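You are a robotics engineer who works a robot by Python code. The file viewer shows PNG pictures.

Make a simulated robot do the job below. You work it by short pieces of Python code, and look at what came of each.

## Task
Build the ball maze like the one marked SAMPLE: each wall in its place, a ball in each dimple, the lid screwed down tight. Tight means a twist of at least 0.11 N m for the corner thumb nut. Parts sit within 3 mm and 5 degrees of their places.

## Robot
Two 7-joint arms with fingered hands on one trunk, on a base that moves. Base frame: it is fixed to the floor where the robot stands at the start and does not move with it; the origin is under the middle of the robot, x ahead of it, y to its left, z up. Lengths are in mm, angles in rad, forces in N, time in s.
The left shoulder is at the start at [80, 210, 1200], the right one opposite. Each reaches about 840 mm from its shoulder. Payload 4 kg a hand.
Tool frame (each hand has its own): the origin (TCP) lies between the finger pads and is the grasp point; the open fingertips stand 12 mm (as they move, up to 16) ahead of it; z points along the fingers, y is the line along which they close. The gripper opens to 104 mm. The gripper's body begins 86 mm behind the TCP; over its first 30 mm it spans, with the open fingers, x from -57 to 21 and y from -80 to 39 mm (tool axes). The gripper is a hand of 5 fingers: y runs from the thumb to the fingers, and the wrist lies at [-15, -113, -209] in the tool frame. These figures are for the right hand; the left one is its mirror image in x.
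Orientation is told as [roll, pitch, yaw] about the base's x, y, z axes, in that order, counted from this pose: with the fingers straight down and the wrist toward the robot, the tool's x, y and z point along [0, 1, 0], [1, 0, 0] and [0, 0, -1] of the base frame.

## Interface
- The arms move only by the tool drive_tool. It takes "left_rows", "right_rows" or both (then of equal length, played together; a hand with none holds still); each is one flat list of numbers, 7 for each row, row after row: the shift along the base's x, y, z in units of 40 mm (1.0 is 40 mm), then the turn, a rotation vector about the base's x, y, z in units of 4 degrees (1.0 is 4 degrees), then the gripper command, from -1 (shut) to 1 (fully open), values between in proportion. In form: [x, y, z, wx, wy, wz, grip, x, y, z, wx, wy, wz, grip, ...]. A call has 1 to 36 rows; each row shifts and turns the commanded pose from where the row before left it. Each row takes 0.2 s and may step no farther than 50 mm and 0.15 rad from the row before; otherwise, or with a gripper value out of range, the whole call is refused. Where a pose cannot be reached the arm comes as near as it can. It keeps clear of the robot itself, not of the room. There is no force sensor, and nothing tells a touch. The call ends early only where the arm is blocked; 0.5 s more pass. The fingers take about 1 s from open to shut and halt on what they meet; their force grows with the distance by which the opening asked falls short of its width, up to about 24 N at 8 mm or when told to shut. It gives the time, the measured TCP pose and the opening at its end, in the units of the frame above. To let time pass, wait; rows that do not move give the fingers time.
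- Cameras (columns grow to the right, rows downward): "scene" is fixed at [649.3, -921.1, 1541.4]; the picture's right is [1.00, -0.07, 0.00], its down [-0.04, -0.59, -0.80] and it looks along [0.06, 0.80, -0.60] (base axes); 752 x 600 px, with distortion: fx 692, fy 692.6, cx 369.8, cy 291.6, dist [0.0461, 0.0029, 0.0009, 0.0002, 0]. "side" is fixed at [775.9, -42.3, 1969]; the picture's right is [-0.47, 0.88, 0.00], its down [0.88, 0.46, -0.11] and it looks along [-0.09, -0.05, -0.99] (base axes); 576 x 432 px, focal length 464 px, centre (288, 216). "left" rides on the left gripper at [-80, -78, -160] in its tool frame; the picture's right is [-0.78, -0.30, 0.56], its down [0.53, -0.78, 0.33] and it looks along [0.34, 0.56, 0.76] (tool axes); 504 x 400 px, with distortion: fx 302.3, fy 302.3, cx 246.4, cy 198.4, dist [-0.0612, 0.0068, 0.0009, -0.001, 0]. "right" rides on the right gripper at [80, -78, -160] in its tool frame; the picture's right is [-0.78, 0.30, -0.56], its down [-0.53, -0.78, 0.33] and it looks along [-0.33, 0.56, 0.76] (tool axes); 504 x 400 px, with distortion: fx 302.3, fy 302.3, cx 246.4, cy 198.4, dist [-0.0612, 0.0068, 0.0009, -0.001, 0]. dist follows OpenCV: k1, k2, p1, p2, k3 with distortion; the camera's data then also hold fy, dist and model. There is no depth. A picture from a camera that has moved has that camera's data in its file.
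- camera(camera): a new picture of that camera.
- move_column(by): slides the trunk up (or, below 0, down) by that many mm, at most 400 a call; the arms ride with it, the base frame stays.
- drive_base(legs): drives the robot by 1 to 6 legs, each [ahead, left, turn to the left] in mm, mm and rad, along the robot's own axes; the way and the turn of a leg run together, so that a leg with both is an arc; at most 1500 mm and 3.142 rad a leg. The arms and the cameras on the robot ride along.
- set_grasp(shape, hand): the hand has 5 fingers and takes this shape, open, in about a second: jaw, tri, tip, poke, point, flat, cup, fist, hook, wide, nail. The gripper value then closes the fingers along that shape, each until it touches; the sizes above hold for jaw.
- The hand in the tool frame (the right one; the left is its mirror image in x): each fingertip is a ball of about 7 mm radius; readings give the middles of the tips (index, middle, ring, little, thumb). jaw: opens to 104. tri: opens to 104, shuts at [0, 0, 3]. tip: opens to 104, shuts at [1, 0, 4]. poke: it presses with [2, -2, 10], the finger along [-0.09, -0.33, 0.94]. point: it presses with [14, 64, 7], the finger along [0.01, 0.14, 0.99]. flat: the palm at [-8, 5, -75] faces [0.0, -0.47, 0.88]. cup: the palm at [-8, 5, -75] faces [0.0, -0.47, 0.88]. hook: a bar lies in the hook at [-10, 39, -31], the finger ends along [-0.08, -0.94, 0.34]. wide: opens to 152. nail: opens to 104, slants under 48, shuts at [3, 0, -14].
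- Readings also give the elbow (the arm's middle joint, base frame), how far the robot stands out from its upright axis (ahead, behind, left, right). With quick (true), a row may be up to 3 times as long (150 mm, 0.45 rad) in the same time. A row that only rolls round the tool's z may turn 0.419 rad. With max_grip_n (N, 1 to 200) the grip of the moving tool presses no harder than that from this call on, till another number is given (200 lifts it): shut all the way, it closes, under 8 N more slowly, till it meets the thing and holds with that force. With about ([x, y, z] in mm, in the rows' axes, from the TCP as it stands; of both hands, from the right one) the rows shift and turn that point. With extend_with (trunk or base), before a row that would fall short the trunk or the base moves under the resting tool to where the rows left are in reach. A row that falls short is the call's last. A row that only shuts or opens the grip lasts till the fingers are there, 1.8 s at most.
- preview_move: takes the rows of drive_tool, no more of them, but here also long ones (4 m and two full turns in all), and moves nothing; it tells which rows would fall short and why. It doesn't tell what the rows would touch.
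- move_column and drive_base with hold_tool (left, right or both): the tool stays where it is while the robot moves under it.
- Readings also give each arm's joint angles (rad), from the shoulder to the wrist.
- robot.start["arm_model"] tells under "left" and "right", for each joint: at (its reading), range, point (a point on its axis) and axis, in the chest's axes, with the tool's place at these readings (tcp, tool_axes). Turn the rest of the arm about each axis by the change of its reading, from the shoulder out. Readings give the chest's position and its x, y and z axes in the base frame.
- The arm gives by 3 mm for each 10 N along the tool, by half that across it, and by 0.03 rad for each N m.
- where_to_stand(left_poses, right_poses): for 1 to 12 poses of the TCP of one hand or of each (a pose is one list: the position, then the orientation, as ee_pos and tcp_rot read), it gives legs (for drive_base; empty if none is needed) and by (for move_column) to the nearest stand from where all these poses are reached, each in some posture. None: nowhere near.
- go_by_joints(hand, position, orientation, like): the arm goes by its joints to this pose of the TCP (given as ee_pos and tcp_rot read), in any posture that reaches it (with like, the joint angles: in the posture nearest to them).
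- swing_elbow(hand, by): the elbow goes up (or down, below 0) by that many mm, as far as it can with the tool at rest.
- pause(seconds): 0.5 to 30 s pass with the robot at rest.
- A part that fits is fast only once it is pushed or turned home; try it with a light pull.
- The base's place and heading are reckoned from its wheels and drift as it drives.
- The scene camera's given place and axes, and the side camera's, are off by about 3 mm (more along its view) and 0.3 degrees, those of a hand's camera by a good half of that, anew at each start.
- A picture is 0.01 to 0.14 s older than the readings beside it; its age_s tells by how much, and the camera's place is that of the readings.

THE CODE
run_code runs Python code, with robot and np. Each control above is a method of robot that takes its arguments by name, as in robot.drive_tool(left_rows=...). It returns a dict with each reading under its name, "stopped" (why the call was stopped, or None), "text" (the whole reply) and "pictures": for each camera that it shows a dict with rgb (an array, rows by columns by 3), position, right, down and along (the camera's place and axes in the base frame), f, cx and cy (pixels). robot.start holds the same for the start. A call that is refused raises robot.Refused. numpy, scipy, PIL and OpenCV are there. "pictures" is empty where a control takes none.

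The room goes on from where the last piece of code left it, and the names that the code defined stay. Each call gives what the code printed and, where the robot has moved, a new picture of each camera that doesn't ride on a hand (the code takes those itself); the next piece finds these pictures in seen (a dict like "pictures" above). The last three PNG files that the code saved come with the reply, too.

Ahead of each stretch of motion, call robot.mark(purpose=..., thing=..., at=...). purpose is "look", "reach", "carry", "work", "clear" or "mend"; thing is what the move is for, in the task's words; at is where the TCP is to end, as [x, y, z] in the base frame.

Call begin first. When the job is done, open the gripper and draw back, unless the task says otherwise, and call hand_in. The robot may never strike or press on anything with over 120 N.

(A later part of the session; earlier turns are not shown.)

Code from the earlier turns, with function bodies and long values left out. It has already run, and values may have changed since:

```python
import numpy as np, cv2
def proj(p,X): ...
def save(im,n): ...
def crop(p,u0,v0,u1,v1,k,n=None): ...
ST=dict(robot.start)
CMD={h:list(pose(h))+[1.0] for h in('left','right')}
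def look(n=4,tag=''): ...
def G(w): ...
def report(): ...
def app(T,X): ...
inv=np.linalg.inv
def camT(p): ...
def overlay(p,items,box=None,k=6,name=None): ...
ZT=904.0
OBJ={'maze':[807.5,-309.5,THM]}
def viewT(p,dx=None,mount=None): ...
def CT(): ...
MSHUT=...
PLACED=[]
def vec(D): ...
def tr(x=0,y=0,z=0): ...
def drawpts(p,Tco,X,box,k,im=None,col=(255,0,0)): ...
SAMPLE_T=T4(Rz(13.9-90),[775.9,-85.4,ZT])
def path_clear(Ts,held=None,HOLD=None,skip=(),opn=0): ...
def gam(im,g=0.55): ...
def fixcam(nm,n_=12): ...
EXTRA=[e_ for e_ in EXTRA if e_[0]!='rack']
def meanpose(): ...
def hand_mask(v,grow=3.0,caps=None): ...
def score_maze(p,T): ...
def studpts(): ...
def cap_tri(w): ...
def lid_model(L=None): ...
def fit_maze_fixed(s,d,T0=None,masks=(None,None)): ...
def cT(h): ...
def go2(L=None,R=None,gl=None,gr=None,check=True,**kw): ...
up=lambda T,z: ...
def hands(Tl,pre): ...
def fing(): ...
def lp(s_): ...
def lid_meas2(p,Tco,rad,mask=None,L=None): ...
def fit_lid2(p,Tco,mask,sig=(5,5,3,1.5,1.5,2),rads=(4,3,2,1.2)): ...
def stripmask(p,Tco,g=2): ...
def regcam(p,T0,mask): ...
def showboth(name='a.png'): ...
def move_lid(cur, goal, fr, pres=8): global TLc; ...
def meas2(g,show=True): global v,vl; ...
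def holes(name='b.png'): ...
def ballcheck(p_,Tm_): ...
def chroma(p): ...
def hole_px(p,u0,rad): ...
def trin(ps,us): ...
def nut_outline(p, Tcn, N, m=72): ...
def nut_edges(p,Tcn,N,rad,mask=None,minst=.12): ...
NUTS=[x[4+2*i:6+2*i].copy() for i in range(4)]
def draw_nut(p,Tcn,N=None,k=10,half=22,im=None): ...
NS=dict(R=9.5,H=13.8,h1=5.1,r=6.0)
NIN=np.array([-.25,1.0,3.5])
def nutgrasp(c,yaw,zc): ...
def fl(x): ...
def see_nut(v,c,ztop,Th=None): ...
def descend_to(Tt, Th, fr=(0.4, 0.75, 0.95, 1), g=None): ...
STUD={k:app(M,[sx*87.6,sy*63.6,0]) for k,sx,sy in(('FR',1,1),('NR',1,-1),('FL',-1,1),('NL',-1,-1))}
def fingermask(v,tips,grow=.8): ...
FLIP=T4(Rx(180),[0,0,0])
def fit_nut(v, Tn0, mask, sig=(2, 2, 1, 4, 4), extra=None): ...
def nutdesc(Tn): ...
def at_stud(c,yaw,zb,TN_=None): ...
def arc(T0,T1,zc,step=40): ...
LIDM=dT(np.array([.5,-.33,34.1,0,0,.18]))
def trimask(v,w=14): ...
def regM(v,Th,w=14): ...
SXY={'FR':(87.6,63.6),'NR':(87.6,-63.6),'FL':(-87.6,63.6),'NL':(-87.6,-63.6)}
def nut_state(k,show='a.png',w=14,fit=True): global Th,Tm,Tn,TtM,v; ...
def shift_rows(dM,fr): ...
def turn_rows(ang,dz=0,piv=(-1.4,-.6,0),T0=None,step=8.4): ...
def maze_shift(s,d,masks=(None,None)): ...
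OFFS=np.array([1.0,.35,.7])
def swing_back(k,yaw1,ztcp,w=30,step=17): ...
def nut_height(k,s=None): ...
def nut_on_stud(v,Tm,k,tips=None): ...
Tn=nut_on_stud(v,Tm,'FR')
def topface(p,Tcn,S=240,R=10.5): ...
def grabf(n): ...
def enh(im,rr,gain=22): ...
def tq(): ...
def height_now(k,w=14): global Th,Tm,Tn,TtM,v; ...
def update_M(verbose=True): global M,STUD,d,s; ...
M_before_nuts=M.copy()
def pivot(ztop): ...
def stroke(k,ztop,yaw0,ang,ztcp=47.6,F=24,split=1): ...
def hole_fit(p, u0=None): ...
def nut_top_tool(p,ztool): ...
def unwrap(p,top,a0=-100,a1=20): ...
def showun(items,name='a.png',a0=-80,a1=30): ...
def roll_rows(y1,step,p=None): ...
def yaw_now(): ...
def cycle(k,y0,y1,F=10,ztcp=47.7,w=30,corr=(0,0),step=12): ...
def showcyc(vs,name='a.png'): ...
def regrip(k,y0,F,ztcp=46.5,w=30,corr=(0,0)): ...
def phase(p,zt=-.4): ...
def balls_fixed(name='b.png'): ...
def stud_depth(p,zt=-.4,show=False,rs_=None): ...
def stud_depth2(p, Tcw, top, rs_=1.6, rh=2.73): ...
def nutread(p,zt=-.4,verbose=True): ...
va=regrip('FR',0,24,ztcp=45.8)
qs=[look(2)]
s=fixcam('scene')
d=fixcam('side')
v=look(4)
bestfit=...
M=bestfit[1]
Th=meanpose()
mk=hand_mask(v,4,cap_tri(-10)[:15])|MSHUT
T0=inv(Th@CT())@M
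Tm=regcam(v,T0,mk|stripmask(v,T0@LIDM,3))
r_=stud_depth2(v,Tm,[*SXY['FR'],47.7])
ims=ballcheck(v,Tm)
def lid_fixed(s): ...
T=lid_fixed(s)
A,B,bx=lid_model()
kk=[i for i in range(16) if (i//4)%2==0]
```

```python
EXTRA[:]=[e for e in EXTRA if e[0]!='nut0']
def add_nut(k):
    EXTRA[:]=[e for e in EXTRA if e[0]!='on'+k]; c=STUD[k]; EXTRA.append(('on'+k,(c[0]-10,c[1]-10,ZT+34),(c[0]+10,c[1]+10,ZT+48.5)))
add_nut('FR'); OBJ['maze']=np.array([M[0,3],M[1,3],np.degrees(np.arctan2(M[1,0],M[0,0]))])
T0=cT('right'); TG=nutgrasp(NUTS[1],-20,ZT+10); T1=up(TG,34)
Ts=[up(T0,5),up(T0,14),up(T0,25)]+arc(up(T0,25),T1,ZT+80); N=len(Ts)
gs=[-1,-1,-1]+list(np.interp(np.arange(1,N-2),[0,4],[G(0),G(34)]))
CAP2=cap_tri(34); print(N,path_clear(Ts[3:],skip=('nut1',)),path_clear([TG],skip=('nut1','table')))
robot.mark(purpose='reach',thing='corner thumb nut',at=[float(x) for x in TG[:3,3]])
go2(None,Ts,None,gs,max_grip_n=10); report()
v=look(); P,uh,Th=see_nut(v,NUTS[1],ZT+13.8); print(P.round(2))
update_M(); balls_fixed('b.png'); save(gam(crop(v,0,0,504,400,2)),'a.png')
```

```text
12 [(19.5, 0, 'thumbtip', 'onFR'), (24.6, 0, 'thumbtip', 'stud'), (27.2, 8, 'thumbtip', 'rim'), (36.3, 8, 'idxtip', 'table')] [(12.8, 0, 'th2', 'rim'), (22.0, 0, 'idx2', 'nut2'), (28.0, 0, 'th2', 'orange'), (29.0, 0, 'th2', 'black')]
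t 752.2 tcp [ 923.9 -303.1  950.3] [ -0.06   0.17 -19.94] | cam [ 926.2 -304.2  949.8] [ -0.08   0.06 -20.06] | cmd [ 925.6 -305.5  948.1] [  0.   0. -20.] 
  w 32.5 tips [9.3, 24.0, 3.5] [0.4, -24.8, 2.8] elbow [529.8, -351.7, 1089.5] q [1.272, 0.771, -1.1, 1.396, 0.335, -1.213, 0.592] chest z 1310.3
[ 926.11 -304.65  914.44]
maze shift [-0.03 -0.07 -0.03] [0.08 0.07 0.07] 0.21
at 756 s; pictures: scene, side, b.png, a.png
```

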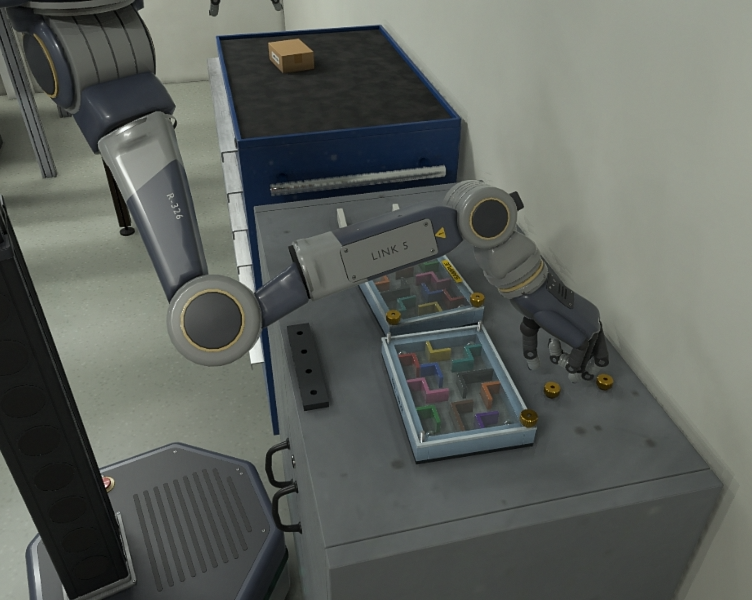

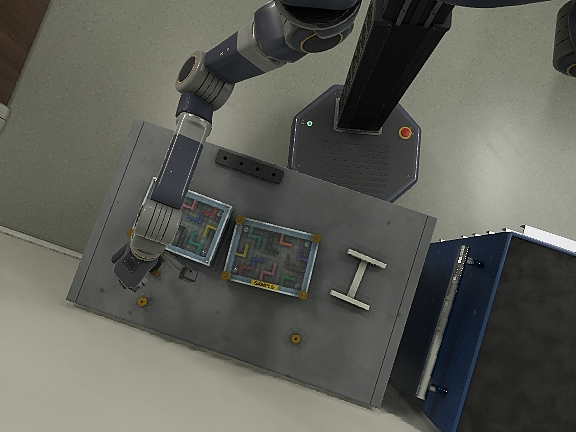

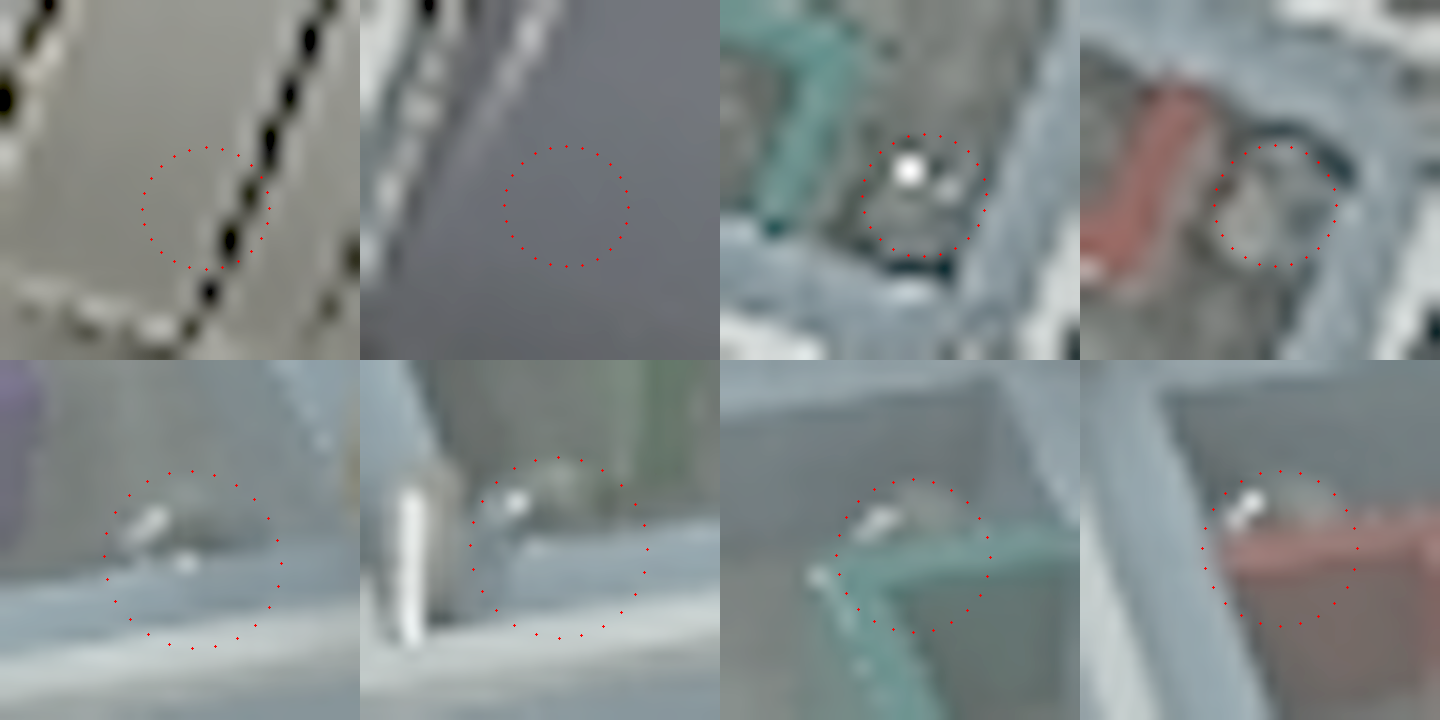

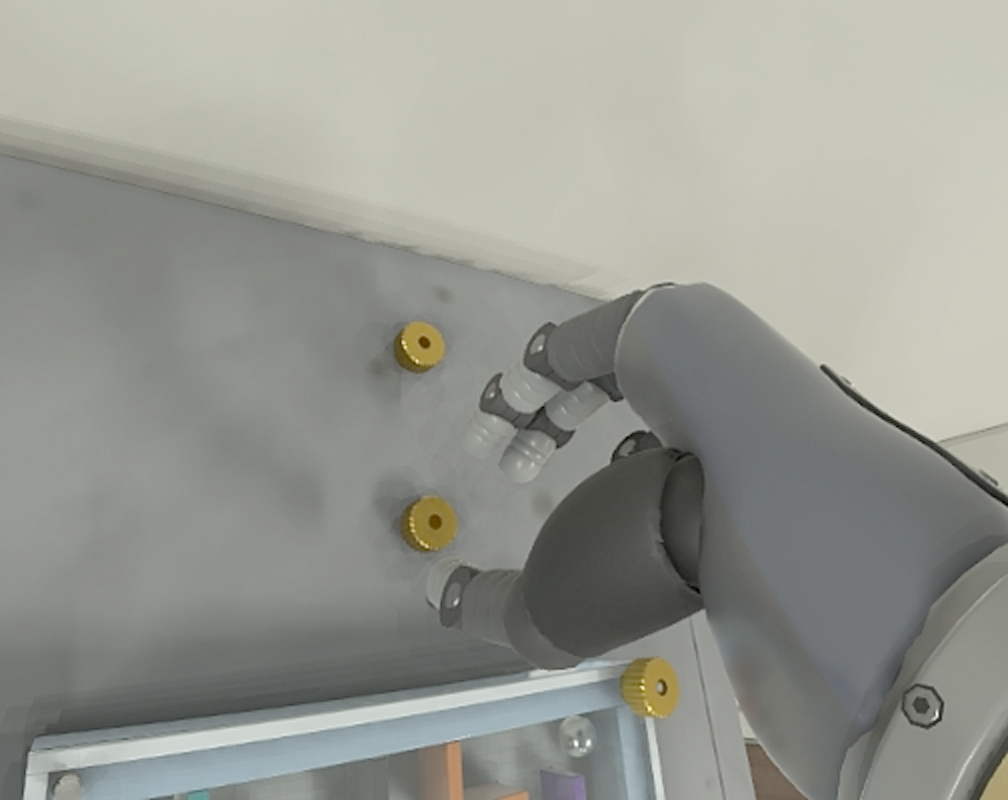

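```python
v8=look(8); Tcm=inv(Th@CT())@M
r_=stud_depth2(v8,Tcm,[*SXY['FR'],47.7]); print('FR depth',r_[0].round(2),r_[1])
c=r_[0][:2].astype(int); a=gam(crop(v8,c[0]-25,c[1]-25,c[0]+25,c[1]+25,16))
s=fixcam('scene'); b=nut_height('FR',s)
X=app(SAMPLE_T,[*SXY['NR'],0]); X[2]=ZT+48; u=proj(s,X); print(u)
for nm,X0 in (('FR',app(M,[*SXY['FR'],47.7])),)+tuple((k,app(SAMPLE_T,[*SXY[k],47.7])) for k in('NR','FR')):
    r2=stud_depth2(s,inv(camT(s)),X0); r3=stud_depth2(d,inv(camT(d)),X0) 
    if r2 and r3: print(nm,r2[0][2].round(2),(trin([s,d],[r2[0][:2],r3[0][:2]])-[0,0,ZT]).round(2))
    elif r2: print(nm,r2[0][2].round(2))
save(np.hstack([a,gam(b)]),'a.png')
```

```text
FR depth [330.31 343.18   0.9    0.49   0.69] 5.747334923131245
[393.30822886 314.08688829]
FR 1.03 [ 870.87 -384.37   50.12]
NR 1.02 [ 734.81 -183.97   47.38]
FR 1.61 [ 857.78 -153.87   47.22]
at 761 s; pictures: a.png
```

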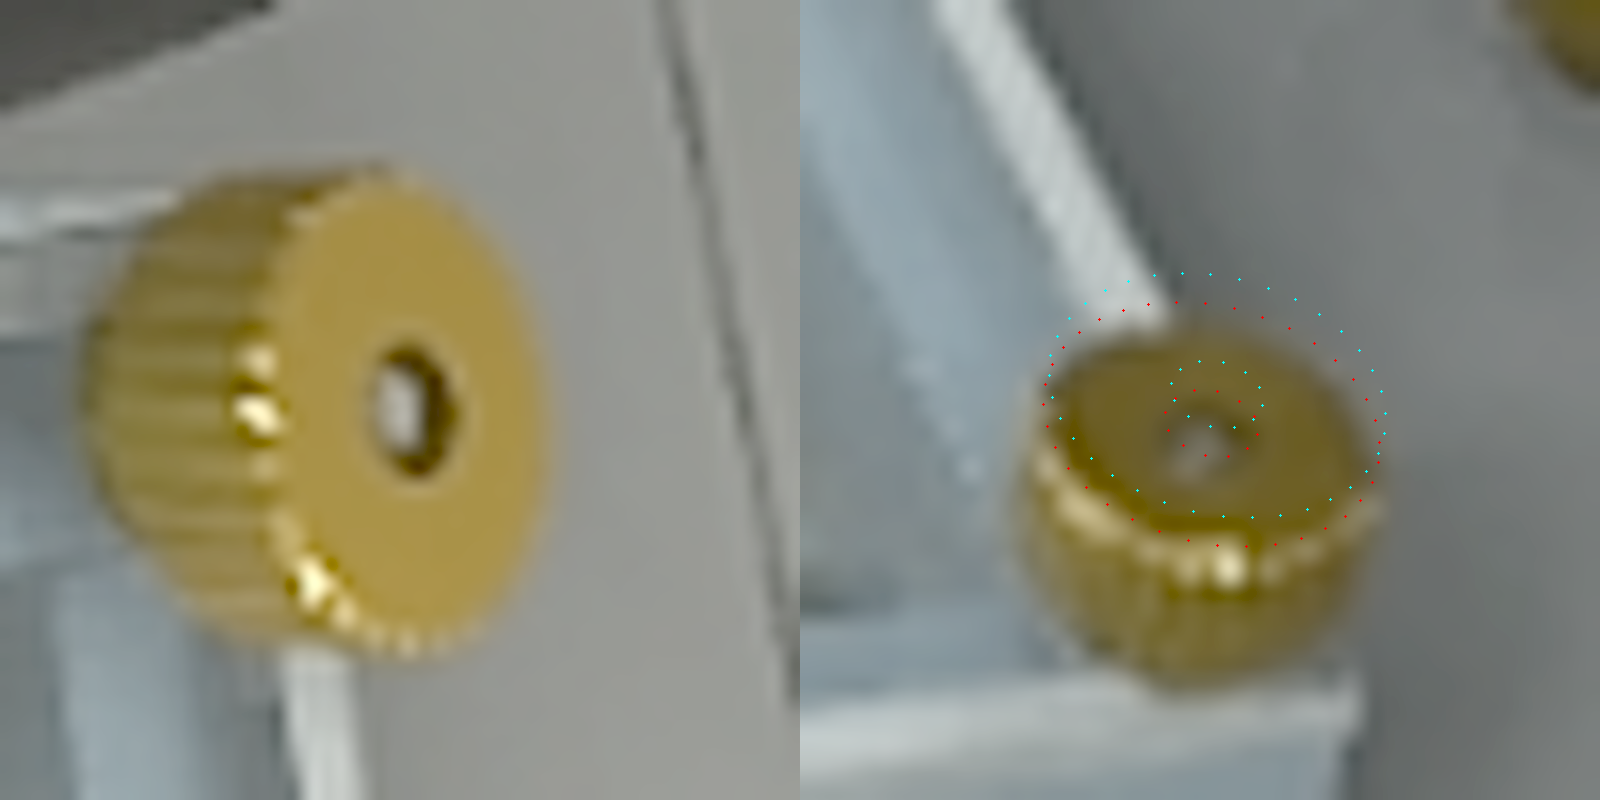

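```python
def pick_nut(P,Th,yaw):
    TG=nutgrasp(P,yaw,ZT+9.8); Ts=descend_to(TG,Th); go2(None,Ts,None,[G(34),G(31),G(28),G(28)])
    v=look(2); P2,uh,Th2=see_nut(v,P,ZT+13.8); e=app(inv(Th2),P2); print('nut top in tool',e.round(2))
    if np.hypot(e[0]-NIN[0],e[1]-NIN[1])>2.2 or abs(e[2]+.4)>1.6: raise RuntimeError('off centre')
    go2(None,[cT('right')],None,[-1],check=False,max_grip_n=10); print(ST['right_grip_width'],[ST['right_fingertips'][i] for i in(0,1,4)])
    v0=look(2); P3,uh0,Th3=see_nut(v0,P2,ZT+13.8); top=app(inv(Th3),P3); top[2]=(top[2]+e[2])/2; print('held top',top.round(2))
    return tr(*top)@FLIP@tr(0,0,-NS['H'])
def carry_nut(k,yaw,zb=53,zc=82):
    T0=cT('right'); T1=at_stud(STUD[k],yaw,zb); T1[:3,3]-=[.8,0,1.5]
    Ts=[up(T0,5),up(T0,16),up(T0,34)]+arc(up(T0,34),T1,ZT+zc)
    global CAP2; CAP2=cap_tri(16); print(len(Ts),path_clear(Ts[2:],skip=tuple('nut%d'%i for i in TAKEN)))
    robot.mark(purpose='carry',thing='corner thumb nut',at=[float(x) for x in T1[:3,3]+[0,0,-16]])
    go2(None,Ts); report()
TAKEN=[0,1]
TN=pick_nut(P,Th,-20)
carry_nut('NR',55)
b=nut_state('NR')
save(gam(drawpts(v,Tm,studpts(),(0,0,504,400),3)),'b.png')
```

```text
nut top in tool [ 0.43 -0.02 -1.36]
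12.4 [[8.4, 14.5, 4.0], [-9.6, 13.8, 4.0], [0.0, -13.1, 2.9]]
held top [ 0.22  1.33 -1.31]
14 [(11.6, 11, 'm3', 'stud'), (23.3, 11, 'idxtip', 'rim'), (31.4, 11, 'm3', 'green'), (34.0, 0, 'thumbtip', 'table')]
t 769.9 tcp [ 742.8 -398.3  967.3] [ 0.29  0.   55.06] | cam [ 744.8 -396.   967.5] [ 0.14 -0.16 55.18] | cmd [ 744.2 -397.6  964.6] [ 0.  0. 55.] 
  w 12.2 tips [8.4, 14.5, 4.0] [1.1, -13.0, 3.0] elbow [436.2, -371.9, 1074.3] q [1.756, 0.717, -0.843, 1.379, 1.192, -1.74, -1.311] chest z 1309.1
 reg [np.float64(4.54), np.float64(4.54), np.float64(4.52), np.float64(4.52), np.float64(4.52), np.float64(4.5)] [-0.4  -0.02 -0.38  0.29 -0.2  -0.34]
('top', array([ 0.48,  0.49, -1.32]), 'bottom', array([ 0.68,  0.36, 12.48]), 'tilt', array([ 0.8, -0.6])) 35 0.24
held-model bottom rel stud [ 0.34 -0.27 54.7 ] fitted [ 0.76 -1.25 54.72] w 12.2 [[8.4, 14.5, 4.0], [-8.9, 13.0, 3.8], [1.1, -13.0, 3.0]]
at 773 s; pictures: scene, side, a.png, b.png
```

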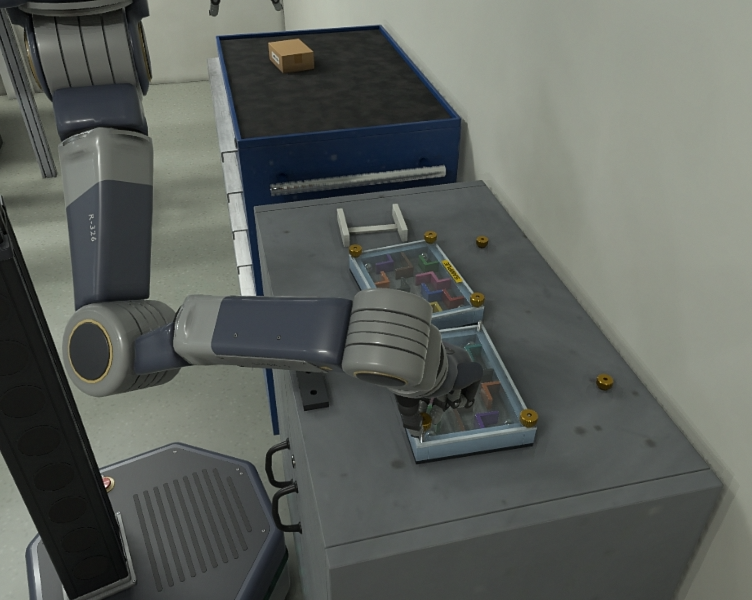

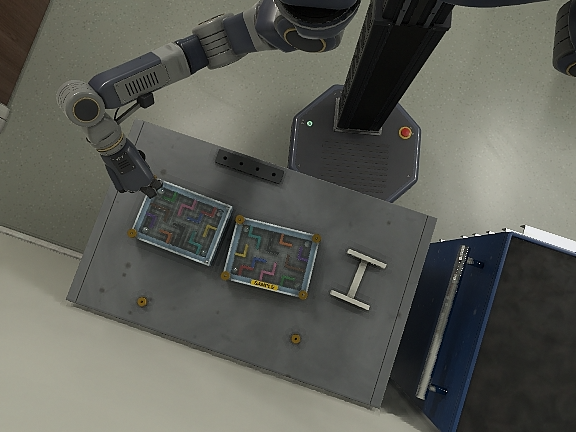

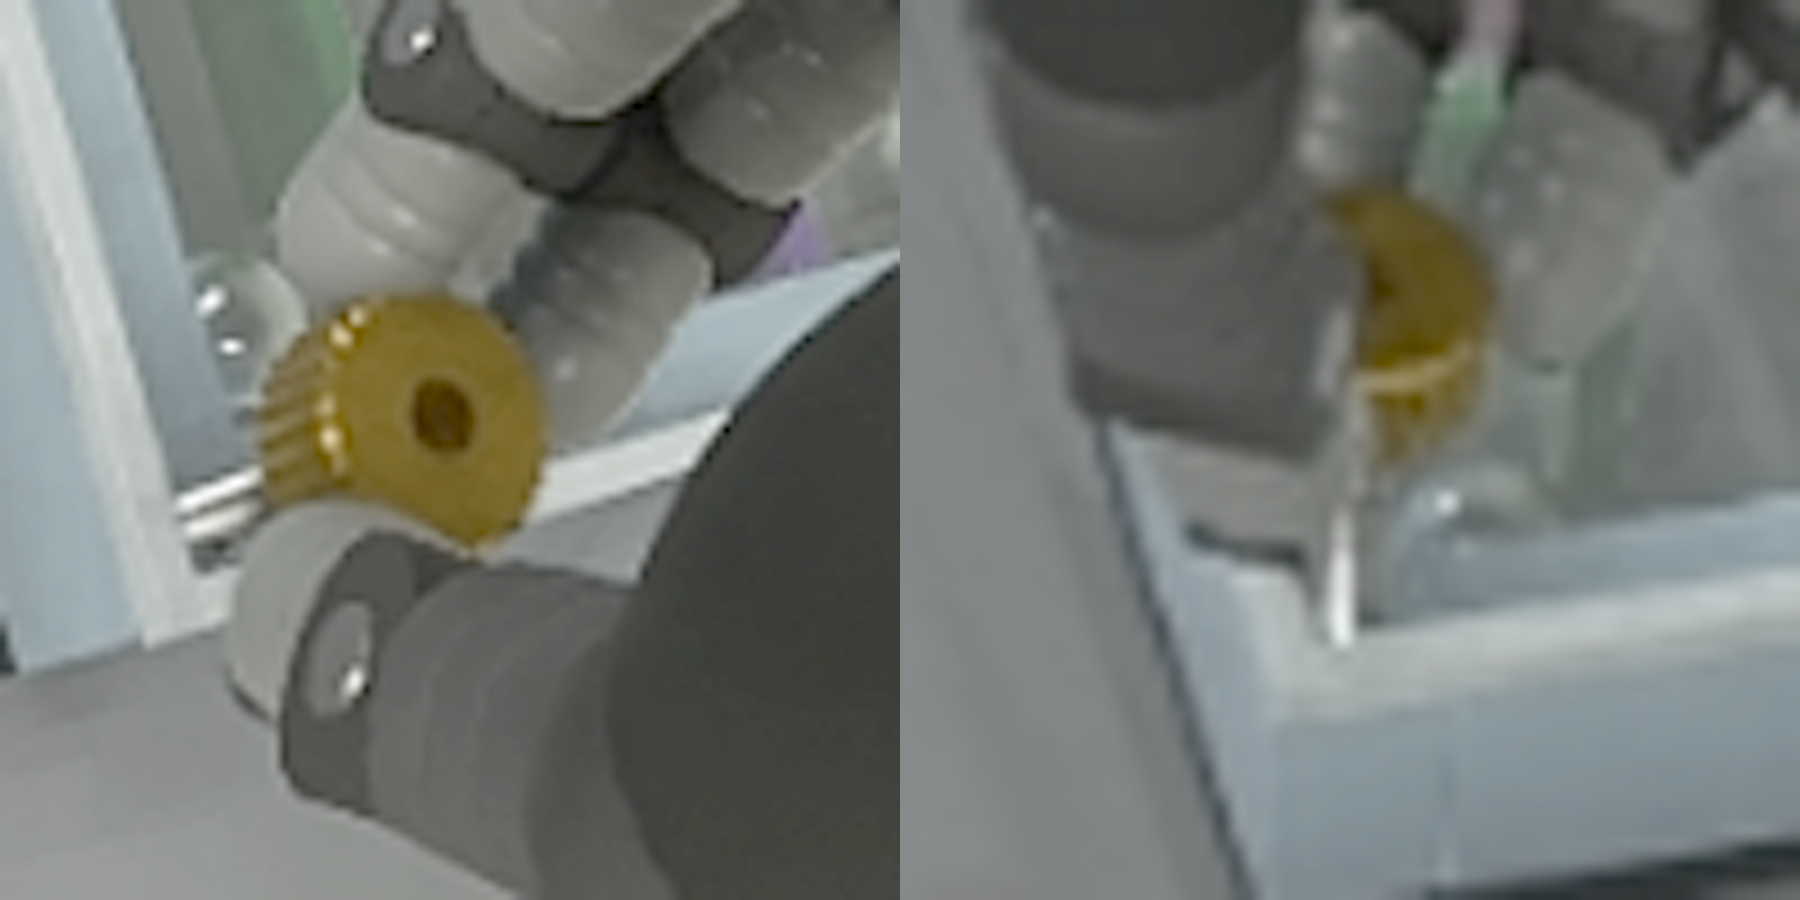

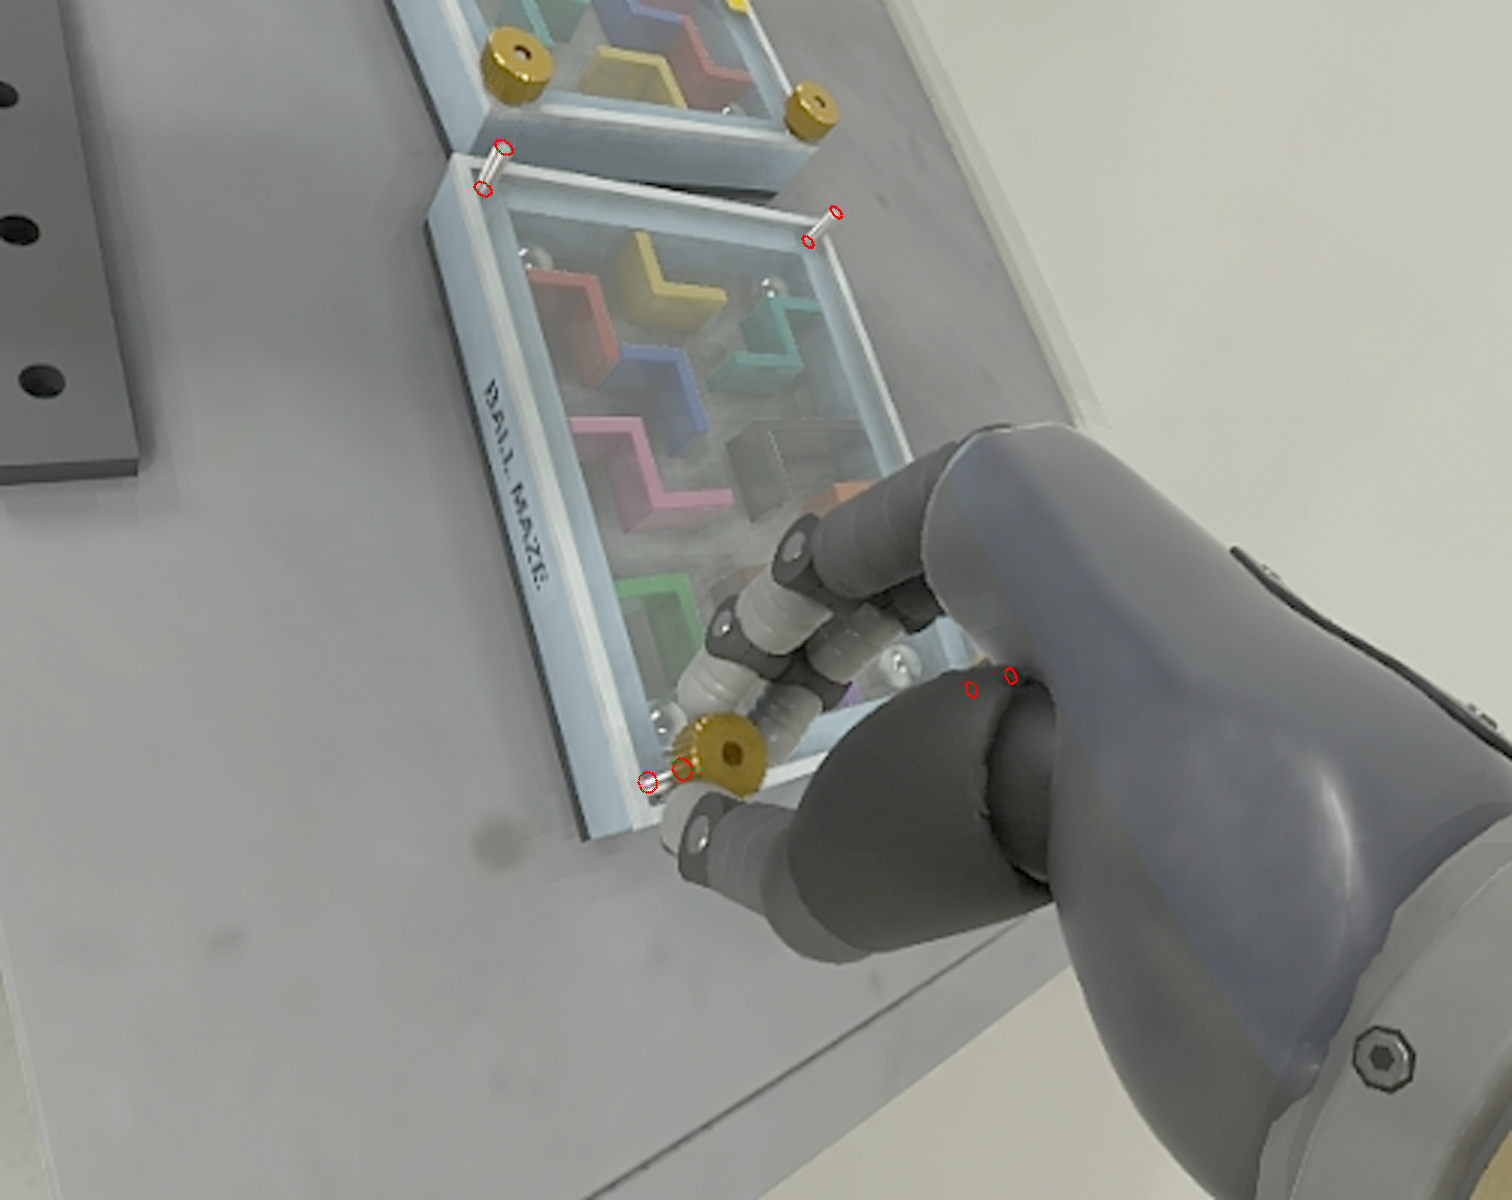

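```python
import inspect
TN=Tn.copy()
robot.mark(purpose='carry',thing='corner thumb nut',at=[float(x) for x in np.r_[STUD['NR'][:2],ZT+48]])
go2(None,shift_rows([-.7,1.15,-6.5],[.5,.9,1])); report()
b=nut_state('NR')
```

```text
t 774.5 tcp [ 745.6 -396.6  960. ] [ 0.4   0.17 54.89] | cam [ 746.2 -396.9  960.4] [ 0.23 -0.01 54.95] | cmd [ 745.3 -396.8  958.1] [ 0.  0. 55.] 
  w 12.2 tips [7.7, 12.6, 3.4] [0.1, -13.9, 3.6] elbow [438.2, -371.6, 1074.7] q [1.751, 0.71, -0.848, 1.363, 1.182, -1.726, -1.321] chest z 1309.1
 reg [np.float64(4.58), np.float64(4.58), np.float64(4.58), np.float64(4.56), np.float64(4.56), np.float64(4.56)] [ 0.31 -0.26 -0.3  -0.06  0.02 -0.29]
('top', array([ 0.06, -0.17, -1.32]), 'bottom', array([ 0.99,  0.54, 12.43]), 'tilt', array([3.9, 3. ])) 34 0.21
held-model bottom rel stud [-0.46  0.59 47.54] fitted [-0.8   0.48 47.59] w 12.2 [[7.7, 12.6, 3.4], [-8.9, 13.0, 3.8], [0.1, -13.9, 3.6]]
at 778 s; pictures: scene, side, a.png
```

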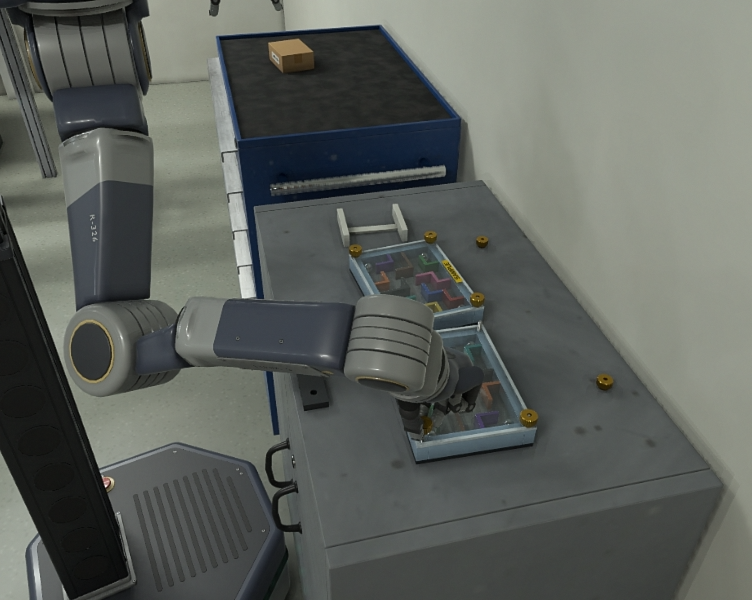

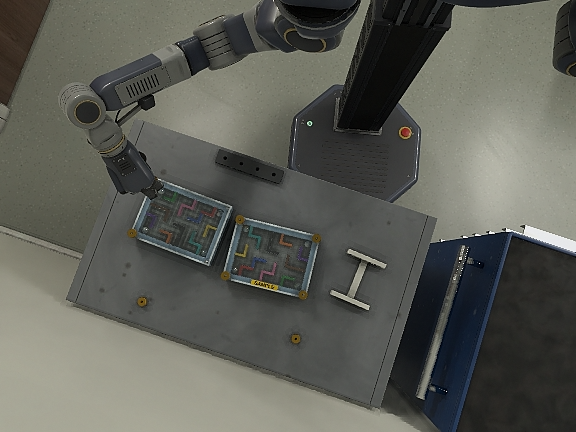

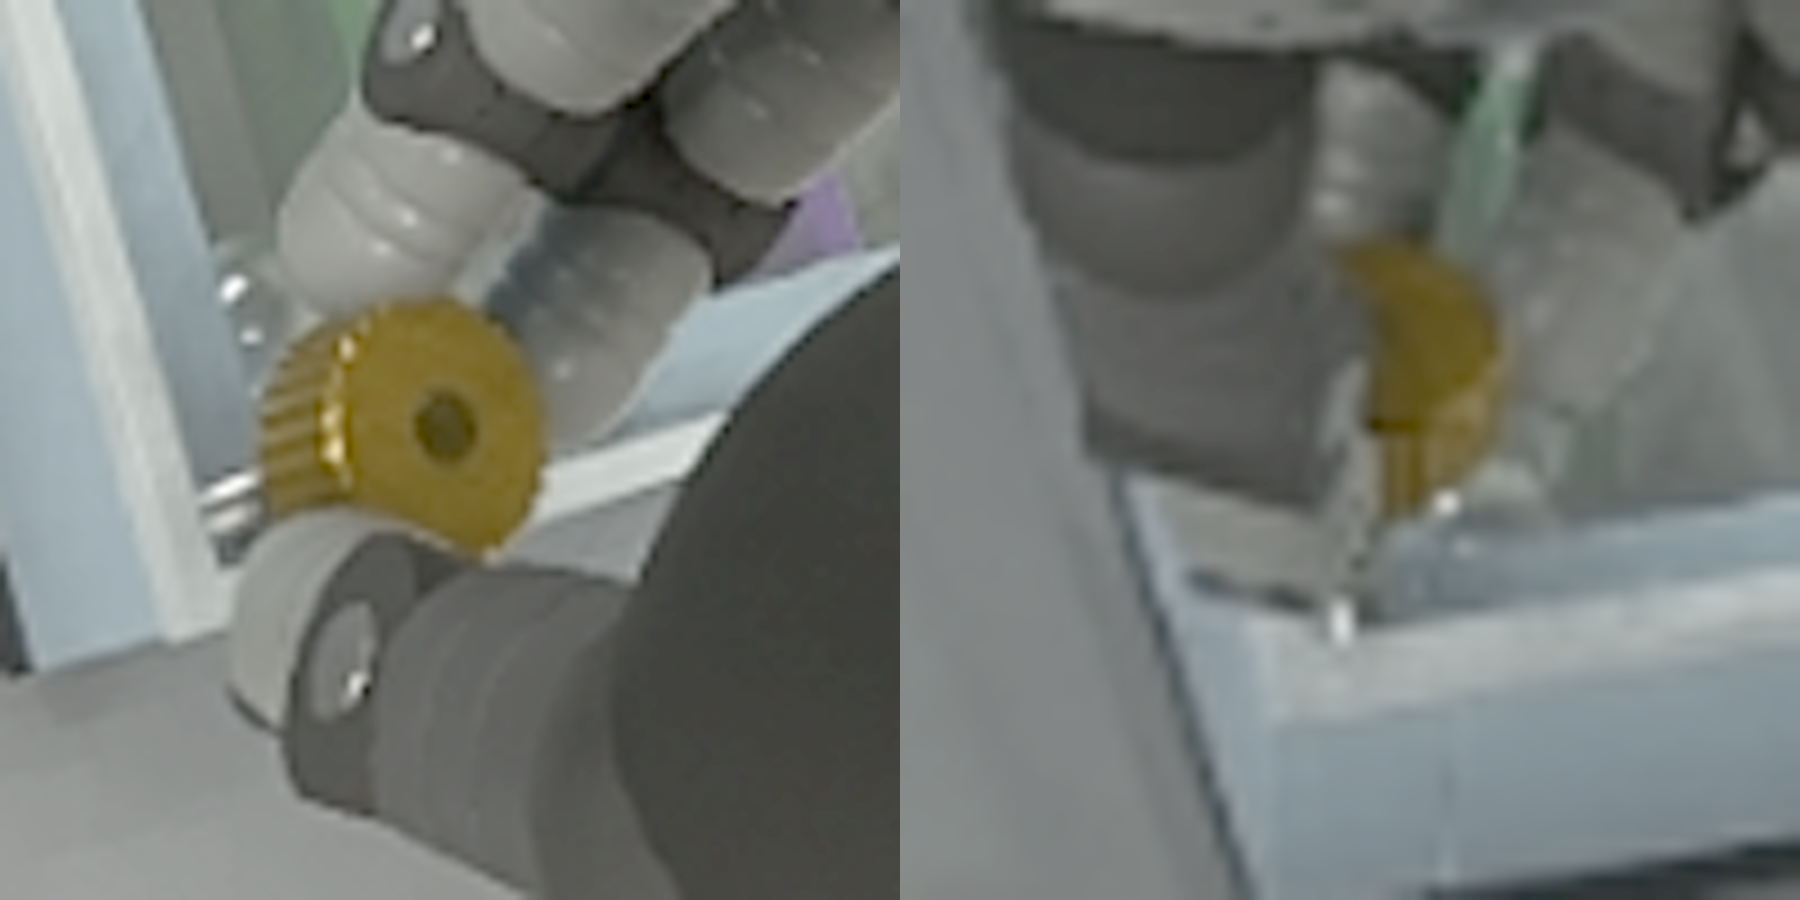

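```python
go2(None,shift_rows([.45,-.45,-5.5],[.2,.55,.9,1])); report()
b=nut_state('NR')
```

```text
t 781.3 tcp [ 744.4 -396.4  954.6] [ 0.4   0.17 54.89] | cam [ 746.9 -396.7  955.1] [ 0.27  0.06 54.96] | cmd [ 744.9 -397.3  952.6] [ 0.  0. 55.] 
  w 11.5 tips [9.2, 13.2, 3.5] [-0.8, -13.5, 3.5] elbow [438.5, -365.8, 1073.2] q [1.752, 0.703, -0.85, 1.353, 1.175, -1.717, -1.335] chest z 1309.1
 reg [np.float64(4.28), np.float64(4.28), np.float64(4.28), np.float64(4.28), np.float64(4.28), np.float64(4.28)] [-0.48 -0.38  0.25 -0.17 -0.03 -0.24]
('top', array([ 0.44,  0.39, -1.34]), 'bottom', array([ 0.84,  0.45, 12.46]), 'tilt', array([1.7, 0.3])) 38 0.23
held-model bottom rel stud [ 0.11  0.29 41.29] fitted [-0.08  0.23 41.31] w 11.5 [[9.2, 13.2, 3.5], [-8.9, 13.0, 3.8], [-0.8, -13.5, 3.5]]
at 785 s; pictures: scene, side, a.png
```

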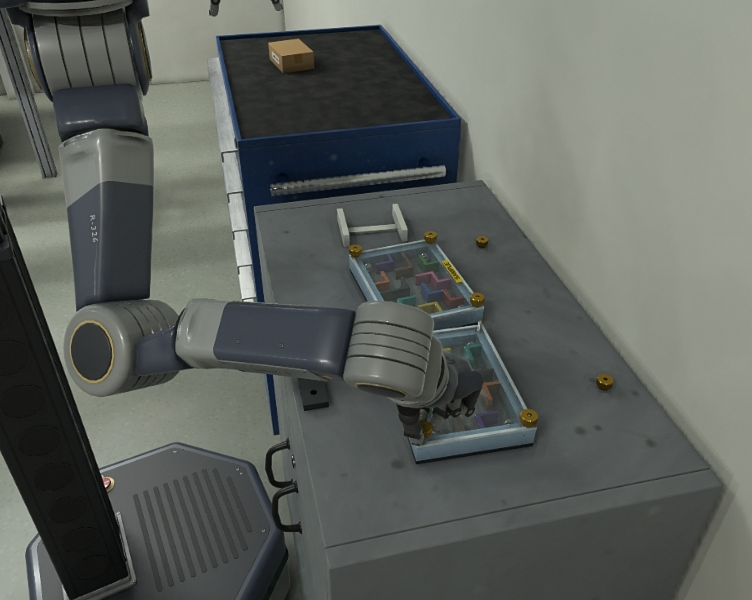

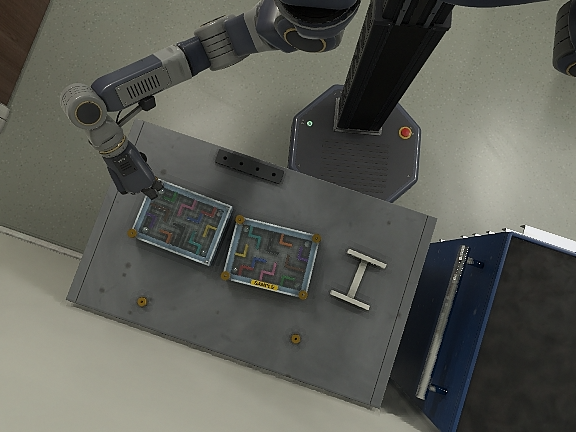

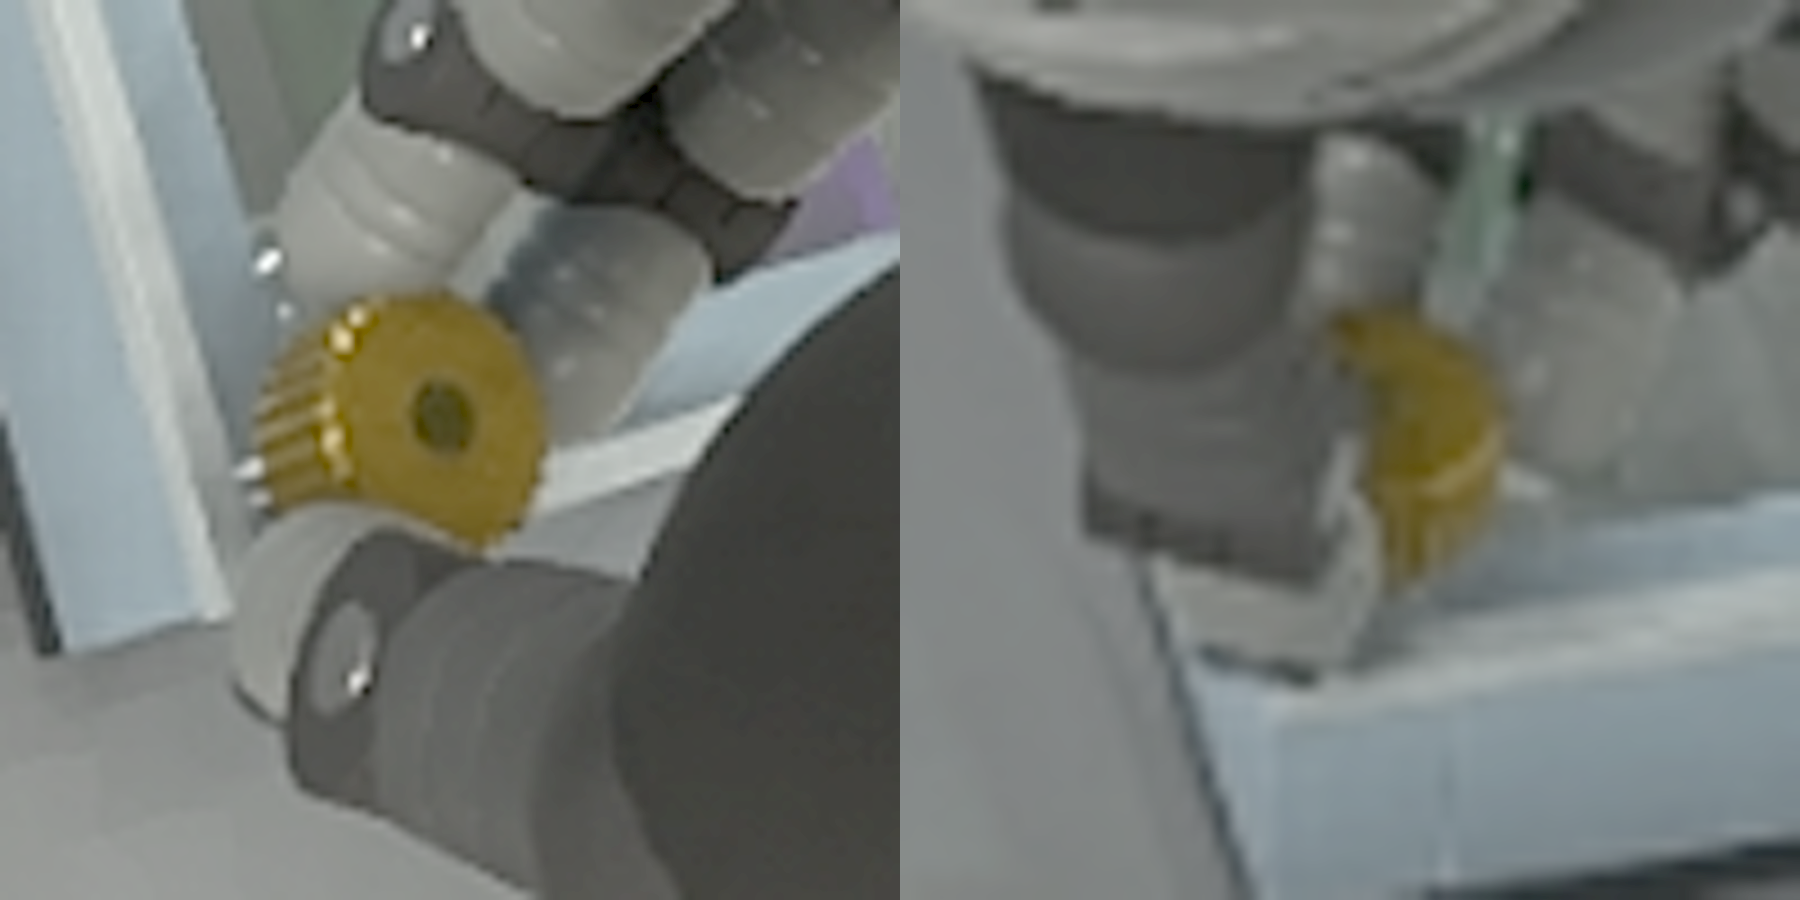

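```python
go2(None,shift_rows([0,-.15,-5.7],[.3,.7,.92,1])); report()
b=nut_state('NR'); nutread(v,zt=float(Tn[2,3]-13.8))
```

```text
t 787.7 tcp [ 744.6 -397.6  949.2] [ 0.4   0.17 54.89] | cam [ 745.3 -396.7  949.1] [ 0.24  0.04 55.01] | cmd [ 744.8 -397.3  946.9] [ 0.  0. 55.] 
  w 12.2 tips [9.2, 13.2, 3.5] [0.6, -14.6, 2.9] elbow [436.9, -366.4, 1069.8] q [1.752, 0.695, -0.852, 1.346, 1.168, -1.709, -1.347] chest z 1309.1
 reg [np.float64(4.08), np.float64(4.08), np.float64(4.08), np.float64(4.08), np.float64(4.08), np.float64(4.02)] [ 0.1  -1.28 -0.11 -0.34 -0.23 -0.51]
('top', array([ 0.64, -0.16, -1.34]), 'bottom', array([ 1.  ,  0.41, 12.44]), 'tilt', array([1.5, 2.3])) 38 0.29
held-model bottom rel stud [ 0.51  0.77 35.42] fitted [ 0.26  0.56 35.46] w 12.2 [[9.2, 13.2, 3.5], [-8.9, 13.0, 3.8], [0.6, -14.6, 2.9]]
  yaw 54.9  depth 4.19  knurl in hand 3.3  in room 1.7  amp 0.100 [0.52 0.13]
at 790 s; pictures: scene, side, a.png
```

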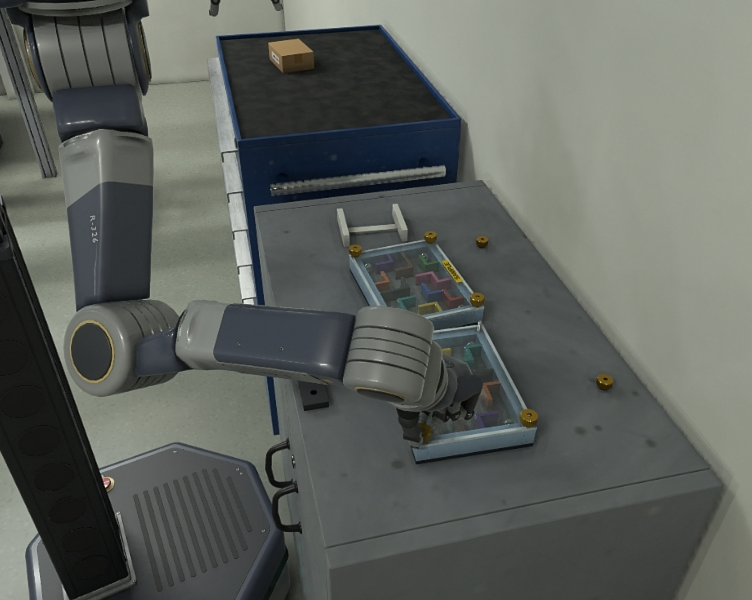

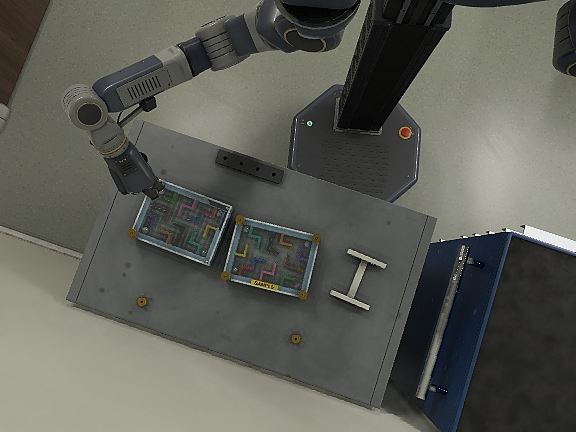

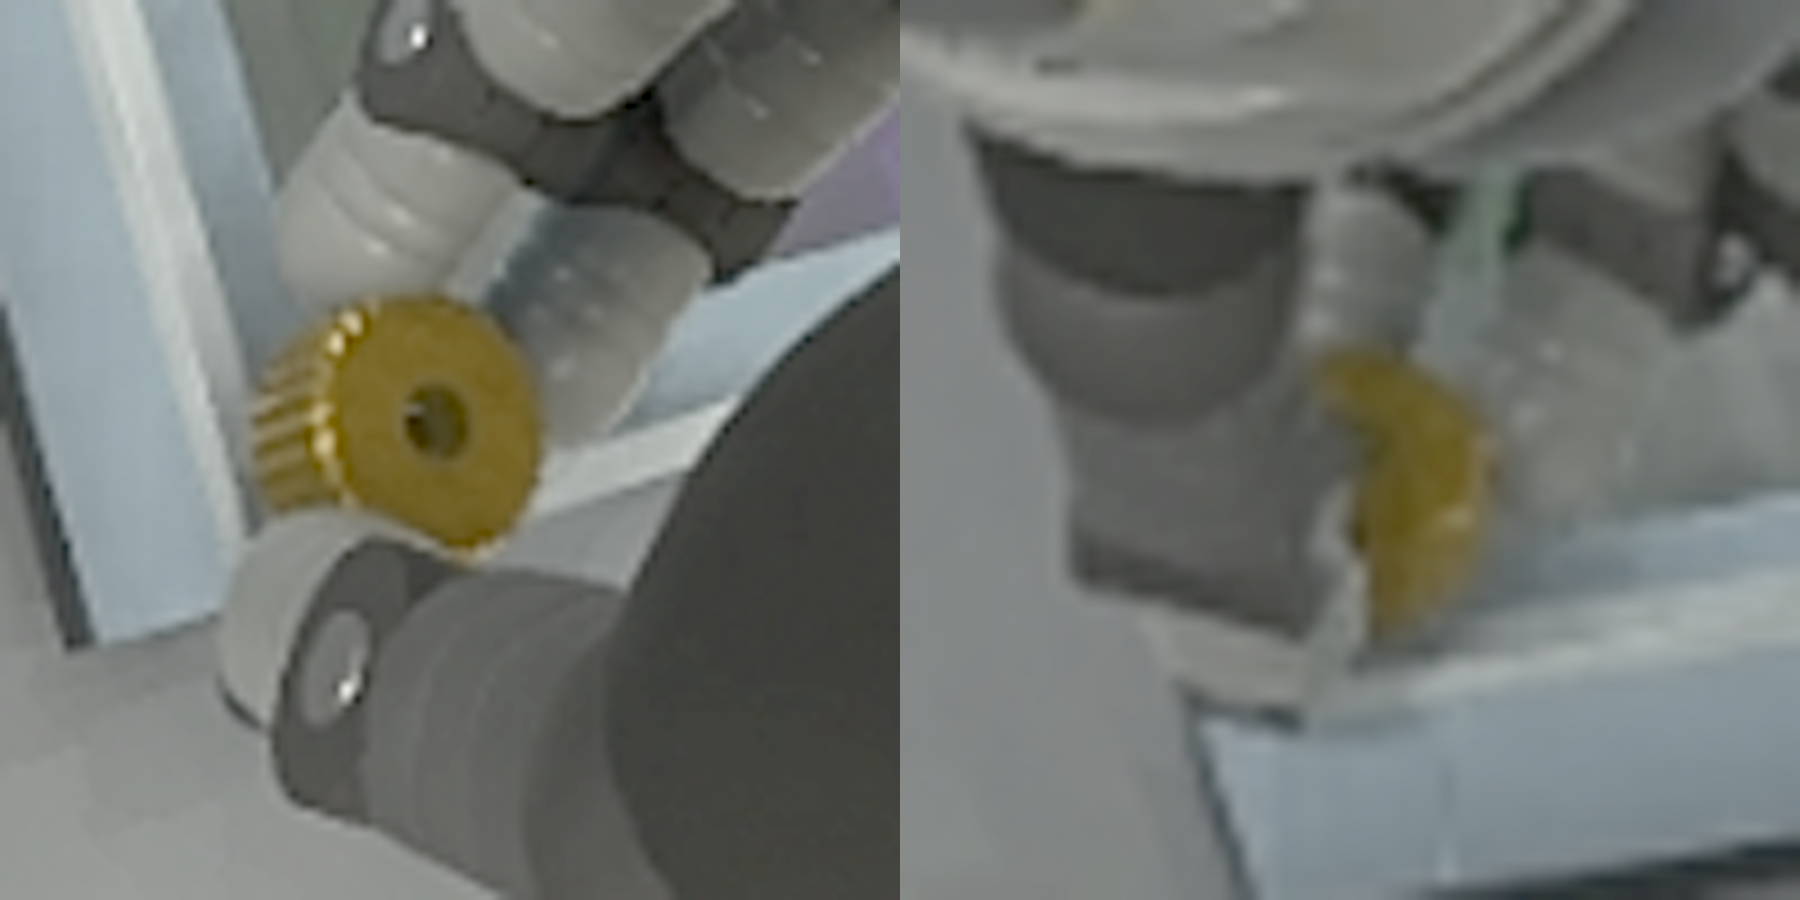

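```python
print(STUD['NR'],CMD['right'][0]+OFFS)
robot.mark(purpose='work',thing='corner thumb nut',at=[float(x) for x in CMD['right'][0]])
Ts=roll_rows(-100,12); Ts=[up(T,-1.2*min(1,(i+1)/3)) for i,T in enumerate(Ts)]
go2(None,Ts); report(); TOT=155
v=look(3); nutread(v)
save(gam(crop(v,195,205,295,305,9)),'a.png')
```

```text
[ 745.62602247 -396.37088428  900.63574451] [ 745.76309067 -396.91931207  947.6277708 ]
t 793.5 tcp [ 745.4 -396.   948.1] [  0.4   -0.29 -99.69] | cam [ 745.3 -396.3  948.9] [  0.43  -0.34 -99.74] | cmd [ 744.8 -397.3  945.7] [   0.    0. -100.] 
  w 11.2 tips [8.9, 12.3, 2.4] [-0.1, -13.9, 2.8] elbow [480.3, -251.8, 1023.2] q [1.082, 0.367, -0.527, 1.656, -0.497, -1.902, 1.361] chest z 1309.4
  yaw -99.7  depth 3.00  knurl in hand 11.2  in room 4.3  amp 0.003 [ 0.4  -0.05]
at 794 s; pictures: scene, side, a.png
```

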